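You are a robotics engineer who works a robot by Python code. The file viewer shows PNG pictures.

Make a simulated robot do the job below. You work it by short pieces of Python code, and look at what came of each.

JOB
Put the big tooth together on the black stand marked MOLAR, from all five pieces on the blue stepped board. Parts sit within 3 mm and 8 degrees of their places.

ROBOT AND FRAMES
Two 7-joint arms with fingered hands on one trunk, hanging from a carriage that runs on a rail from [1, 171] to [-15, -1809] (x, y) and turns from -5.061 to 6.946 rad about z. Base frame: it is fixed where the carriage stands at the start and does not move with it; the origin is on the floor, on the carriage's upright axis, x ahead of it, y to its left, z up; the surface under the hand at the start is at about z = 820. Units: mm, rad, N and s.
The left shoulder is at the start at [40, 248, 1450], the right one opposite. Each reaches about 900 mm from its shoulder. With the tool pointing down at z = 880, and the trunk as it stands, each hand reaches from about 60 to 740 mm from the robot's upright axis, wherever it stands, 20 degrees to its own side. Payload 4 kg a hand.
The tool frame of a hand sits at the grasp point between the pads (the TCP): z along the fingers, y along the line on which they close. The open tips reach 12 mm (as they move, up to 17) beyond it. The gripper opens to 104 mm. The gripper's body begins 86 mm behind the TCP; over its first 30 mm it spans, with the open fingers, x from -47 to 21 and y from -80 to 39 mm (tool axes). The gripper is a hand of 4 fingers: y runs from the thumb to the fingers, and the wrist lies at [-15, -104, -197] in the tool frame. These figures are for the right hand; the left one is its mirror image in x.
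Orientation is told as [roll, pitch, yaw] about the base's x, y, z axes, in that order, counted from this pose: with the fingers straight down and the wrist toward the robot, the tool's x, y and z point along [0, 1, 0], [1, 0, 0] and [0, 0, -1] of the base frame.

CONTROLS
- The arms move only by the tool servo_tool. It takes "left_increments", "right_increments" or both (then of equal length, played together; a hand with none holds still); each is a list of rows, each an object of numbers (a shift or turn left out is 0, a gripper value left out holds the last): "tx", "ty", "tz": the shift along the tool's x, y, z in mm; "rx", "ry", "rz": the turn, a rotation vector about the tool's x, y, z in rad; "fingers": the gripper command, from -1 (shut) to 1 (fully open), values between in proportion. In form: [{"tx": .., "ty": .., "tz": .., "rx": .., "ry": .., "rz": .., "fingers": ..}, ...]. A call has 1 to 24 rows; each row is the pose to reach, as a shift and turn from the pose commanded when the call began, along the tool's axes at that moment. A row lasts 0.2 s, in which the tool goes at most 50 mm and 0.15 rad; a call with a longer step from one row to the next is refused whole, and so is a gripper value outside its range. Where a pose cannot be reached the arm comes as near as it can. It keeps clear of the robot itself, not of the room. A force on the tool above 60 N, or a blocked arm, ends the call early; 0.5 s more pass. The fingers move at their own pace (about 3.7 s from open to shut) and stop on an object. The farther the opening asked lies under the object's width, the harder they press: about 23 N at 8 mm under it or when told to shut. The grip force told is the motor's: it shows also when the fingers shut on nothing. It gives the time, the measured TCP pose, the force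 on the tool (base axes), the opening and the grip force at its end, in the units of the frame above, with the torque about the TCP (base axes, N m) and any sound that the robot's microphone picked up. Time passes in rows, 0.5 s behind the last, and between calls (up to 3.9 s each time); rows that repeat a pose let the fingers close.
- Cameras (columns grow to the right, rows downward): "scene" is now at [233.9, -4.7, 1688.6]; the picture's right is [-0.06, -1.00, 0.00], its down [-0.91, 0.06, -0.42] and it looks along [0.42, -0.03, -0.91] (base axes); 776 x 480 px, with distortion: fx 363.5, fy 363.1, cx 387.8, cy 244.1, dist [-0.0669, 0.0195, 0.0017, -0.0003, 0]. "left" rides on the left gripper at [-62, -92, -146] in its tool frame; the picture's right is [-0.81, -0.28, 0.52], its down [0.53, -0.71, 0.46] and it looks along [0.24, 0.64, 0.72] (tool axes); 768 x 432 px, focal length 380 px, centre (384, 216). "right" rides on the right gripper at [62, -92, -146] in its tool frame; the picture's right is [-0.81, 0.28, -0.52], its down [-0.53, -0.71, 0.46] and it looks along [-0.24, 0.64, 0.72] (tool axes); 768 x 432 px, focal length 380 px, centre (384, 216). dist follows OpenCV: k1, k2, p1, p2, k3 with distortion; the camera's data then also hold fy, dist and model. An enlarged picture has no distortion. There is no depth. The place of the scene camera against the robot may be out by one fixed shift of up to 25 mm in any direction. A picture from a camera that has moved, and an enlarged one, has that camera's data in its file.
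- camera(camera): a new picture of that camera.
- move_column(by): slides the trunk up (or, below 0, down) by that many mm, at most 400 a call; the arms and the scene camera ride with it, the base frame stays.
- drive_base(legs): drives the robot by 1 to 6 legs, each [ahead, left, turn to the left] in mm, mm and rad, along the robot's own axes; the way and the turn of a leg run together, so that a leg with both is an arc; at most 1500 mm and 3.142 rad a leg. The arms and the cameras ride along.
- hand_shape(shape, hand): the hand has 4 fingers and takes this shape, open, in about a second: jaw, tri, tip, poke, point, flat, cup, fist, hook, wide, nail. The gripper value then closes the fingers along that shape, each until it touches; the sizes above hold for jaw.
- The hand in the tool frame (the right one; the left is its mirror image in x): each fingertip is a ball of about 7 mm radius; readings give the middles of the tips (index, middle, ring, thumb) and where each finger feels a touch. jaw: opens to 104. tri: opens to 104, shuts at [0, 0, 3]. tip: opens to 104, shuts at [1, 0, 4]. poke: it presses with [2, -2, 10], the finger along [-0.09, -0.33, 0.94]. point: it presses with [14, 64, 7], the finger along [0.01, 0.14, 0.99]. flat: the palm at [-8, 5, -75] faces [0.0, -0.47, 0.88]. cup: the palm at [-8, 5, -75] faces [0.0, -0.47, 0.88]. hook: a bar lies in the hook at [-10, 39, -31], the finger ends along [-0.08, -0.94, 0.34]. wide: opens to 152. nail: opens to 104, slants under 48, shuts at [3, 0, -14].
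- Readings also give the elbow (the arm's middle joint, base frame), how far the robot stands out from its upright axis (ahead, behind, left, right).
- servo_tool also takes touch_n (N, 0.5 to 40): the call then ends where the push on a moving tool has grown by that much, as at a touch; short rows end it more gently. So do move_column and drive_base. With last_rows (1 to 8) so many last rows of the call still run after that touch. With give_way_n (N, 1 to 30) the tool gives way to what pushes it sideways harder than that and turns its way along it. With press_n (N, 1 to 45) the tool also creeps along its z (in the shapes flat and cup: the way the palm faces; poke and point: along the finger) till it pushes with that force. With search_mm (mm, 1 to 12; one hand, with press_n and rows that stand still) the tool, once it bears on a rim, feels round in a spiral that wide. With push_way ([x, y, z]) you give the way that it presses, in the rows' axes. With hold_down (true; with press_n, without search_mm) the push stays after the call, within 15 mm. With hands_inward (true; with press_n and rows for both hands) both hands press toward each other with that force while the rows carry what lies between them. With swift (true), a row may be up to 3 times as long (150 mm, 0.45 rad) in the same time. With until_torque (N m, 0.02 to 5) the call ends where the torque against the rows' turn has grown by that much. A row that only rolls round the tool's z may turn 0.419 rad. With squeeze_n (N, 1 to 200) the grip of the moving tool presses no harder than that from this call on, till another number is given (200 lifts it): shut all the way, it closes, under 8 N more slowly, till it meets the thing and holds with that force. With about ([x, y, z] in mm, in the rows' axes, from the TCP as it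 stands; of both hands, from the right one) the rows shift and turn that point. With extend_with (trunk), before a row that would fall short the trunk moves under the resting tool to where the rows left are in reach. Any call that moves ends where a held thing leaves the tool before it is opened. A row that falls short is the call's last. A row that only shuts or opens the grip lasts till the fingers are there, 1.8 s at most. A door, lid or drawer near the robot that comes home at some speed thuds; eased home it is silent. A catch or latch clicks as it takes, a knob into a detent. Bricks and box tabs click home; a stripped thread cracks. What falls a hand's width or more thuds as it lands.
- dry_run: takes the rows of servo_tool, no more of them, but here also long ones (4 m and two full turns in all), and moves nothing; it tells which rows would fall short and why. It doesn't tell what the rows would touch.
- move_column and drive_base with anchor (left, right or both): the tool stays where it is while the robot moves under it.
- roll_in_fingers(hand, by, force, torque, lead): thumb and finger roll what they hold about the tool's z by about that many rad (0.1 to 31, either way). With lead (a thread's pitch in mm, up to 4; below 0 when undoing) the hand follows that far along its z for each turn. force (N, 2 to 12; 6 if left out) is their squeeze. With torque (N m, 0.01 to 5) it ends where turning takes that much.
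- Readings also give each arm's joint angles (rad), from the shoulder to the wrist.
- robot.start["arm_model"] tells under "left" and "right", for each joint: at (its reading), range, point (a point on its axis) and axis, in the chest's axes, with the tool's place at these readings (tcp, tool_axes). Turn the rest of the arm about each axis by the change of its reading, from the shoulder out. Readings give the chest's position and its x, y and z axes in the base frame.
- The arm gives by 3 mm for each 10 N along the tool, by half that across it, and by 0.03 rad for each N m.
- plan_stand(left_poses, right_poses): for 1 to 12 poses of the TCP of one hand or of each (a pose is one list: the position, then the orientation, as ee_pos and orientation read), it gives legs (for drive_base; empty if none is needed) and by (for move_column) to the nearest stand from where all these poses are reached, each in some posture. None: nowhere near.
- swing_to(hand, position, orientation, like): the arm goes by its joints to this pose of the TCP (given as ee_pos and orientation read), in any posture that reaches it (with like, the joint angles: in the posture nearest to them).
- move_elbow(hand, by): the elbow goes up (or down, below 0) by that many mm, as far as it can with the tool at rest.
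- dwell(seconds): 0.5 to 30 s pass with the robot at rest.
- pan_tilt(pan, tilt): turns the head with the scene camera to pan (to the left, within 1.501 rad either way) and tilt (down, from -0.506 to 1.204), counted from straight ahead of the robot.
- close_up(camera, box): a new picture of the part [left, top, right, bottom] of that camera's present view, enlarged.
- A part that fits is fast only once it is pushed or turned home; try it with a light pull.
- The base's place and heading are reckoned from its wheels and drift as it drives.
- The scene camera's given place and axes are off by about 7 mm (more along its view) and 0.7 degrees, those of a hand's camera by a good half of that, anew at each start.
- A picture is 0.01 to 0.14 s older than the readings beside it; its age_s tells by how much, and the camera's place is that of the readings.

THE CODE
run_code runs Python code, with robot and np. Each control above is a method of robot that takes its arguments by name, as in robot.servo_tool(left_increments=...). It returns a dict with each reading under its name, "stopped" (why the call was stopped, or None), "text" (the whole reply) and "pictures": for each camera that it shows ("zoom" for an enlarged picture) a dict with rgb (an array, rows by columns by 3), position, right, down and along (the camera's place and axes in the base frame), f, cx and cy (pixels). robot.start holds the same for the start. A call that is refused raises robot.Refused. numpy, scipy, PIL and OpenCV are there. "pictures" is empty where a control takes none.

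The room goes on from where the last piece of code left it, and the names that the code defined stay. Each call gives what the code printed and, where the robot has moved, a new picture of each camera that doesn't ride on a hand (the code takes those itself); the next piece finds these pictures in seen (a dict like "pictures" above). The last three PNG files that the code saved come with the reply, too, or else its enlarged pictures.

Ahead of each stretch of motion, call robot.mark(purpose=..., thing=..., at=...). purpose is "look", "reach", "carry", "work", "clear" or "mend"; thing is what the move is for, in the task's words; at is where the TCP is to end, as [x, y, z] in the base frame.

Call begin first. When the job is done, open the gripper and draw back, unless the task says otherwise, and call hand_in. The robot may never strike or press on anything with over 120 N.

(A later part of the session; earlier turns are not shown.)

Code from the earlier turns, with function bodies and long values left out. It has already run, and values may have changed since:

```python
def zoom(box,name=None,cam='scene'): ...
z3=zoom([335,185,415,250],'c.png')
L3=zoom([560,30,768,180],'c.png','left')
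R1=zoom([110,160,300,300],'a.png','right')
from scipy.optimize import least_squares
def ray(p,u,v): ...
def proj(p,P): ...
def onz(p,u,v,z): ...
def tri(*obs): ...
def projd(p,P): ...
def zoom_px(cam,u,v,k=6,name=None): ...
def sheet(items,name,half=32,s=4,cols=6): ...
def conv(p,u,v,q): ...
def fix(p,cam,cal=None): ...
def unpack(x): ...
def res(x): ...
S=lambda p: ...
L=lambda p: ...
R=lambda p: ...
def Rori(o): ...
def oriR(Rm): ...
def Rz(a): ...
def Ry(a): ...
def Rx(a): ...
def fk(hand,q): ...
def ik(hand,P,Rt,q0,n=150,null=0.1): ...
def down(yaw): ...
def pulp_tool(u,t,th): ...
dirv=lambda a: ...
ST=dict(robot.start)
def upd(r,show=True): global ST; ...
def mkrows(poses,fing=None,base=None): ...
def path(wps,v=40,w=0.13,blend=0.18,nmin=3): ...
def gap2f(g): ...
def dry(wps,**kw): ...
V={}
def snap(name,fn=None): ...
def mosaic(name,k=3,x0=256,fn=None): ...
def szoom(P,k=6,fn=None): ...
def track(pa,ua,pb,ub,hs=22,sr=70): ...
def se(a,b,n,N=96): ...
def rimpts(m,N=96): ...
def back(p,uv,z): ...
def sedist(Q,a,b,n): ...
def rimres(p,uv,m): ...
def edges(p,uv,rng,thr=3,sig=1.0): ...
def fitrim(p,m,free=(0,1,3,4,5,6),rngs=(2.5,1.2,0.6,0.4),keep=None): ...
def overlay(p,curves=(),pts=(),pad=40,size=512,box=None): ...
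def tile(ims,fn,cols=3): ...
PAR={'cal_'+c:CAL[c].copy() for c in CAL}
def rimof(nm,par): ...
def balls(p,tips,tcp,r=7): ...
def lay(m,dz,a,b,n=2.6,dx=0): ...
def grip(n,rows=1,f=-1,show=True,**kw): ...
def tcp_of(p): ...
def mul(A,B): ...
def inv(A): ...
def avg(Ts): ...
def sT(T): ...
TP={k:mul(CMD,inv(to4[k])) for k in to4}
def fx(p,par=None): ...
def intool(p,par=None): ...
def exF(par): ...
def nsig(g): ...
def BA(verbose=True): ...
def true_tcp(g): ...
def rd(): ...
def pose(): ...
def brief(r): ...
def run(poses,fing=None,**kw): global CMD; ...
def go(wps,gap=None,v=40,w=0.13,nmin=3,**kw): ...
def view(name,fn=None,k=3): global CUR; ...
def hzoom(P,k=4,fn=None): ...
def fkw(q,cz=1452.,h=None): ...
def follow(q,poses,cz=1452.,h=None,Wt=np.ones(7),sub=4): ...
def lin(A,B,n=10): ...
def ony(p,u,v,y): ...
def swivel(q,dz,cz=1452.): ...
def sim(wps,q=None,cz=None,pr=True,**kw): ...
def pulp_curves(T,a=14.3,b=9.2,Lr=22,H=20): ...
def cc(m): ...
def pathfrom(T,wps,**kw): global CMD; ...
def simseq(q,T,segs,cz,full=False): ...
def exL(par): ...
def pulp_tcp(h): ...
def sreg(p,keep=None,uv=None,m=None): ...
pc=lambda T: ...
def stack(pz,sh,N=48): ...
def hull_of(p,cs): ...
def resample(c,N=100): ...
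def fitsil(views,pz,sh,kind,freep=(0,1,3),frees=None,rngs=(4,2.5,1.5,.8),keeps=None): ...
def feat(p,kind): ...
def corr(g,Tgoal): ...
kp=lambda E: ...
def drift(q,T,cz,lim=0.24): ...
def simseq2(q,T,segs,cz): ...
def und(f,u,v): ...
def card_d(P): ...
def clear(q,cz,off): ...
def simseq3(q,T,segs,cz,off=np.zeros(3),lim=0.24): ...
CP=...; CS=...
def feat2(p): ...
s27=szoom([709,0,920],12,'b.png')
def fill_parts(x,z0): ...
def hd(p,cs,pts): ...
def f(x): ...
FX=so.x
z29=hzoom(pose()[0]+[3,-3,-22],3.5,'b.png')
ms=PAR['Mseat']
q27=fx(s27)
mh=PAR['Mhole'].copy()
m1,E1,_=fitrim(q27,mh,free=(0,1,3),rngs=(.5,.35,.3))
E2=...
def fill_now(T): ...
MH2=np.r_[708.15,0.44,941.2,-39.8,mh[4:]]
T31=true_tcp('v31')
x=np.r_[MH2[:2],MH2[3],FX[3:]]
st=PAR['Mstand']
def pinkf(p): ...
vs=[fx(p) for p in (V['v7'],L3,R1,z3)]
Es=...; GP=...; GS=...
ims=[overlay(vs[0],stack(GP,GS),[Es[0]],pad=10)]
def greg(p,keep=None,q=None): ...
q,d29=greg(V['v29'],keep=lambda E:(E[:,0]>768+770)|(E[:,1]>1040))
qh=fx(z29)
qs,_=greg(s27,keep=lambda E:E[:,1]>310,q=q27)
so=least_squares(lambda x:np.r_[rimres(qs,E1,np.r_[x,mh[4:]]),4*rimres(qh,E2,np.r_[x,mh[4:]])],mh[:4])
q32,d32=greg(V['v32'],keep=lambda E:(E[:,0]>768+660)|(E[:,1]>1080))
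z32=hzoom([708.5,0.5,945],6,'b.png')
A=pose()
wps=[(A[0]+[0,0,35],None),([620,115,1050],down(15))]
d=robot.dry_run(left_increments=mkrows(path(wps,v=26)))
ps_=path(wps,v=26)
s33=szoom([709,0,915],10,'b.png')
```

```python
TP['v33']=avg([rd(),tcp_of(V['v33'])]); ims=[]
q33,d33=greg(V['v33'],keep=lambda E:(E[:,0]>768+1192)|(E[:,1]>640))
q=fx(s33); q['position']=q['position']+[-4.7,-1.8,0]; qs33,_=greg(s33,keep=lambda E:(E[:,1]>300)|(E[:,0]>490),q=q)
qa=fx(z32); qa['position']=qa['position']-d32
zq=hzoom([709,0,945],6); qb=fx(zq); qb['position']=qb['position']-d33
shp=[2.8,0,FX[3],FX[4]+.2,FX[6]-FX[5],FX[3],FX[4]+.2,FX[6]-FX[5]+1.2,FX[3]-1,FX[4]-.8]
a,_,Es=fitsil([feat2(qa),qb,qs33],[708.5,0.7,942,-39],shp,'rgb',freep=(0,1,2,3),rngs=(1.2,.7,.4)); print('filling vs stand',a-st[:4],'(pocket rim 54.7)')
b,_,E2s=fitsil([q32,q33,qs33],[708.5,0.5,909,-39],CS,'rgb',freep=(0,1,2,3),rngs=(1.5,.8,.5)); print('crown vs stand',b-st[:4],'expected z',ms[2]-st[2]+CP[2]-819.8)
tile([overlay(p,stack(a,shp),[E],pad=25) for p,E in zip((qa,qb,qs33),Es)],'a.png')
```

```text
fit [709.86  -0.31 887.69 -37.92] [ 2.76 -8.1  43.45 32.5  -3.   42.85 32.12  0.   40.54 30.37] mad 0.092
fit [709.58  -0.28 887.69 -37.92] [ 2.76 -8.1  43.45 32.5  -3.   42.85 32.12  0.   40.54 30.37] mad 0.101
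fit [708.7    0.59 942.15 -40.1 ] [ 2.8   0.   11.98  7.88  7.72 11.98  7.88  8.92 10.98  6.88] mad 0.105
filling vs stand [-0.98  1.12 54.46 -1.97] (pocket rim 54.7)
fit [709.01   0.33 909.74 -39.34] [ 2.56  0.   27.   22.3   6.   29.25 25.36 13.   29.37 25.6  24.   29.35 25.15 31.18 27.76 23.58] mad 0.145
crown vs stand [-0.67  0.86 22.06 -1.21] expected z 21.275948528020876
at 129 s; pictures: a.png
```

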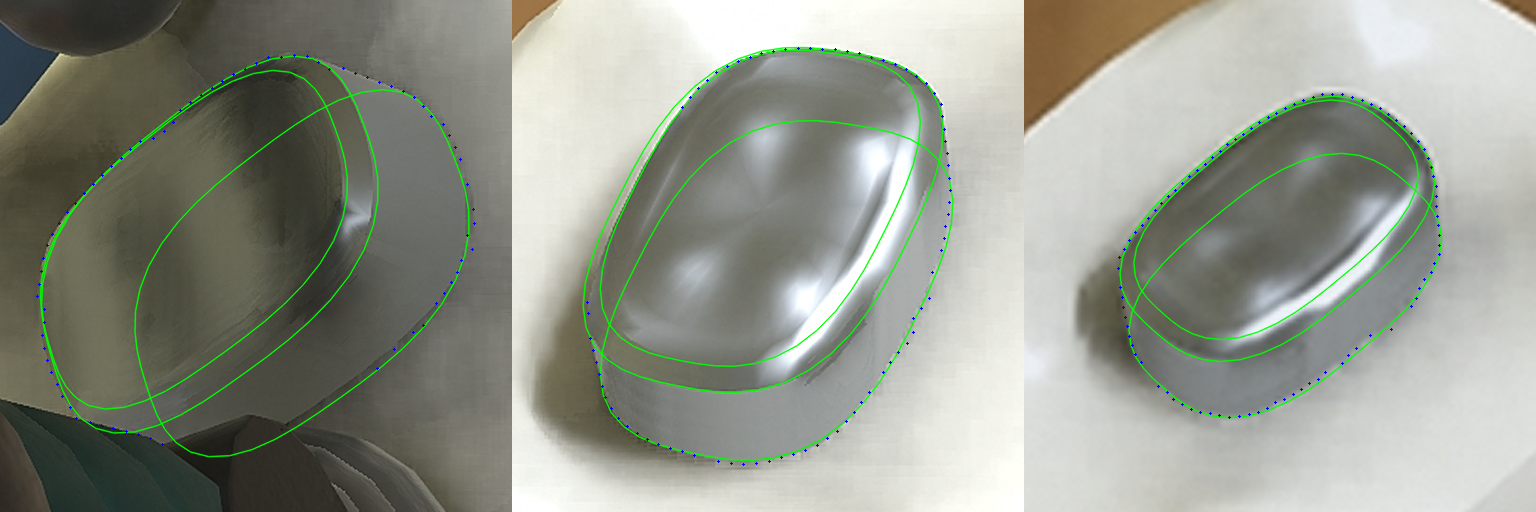

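Request:
hand_in()

```text
Handed in.
```

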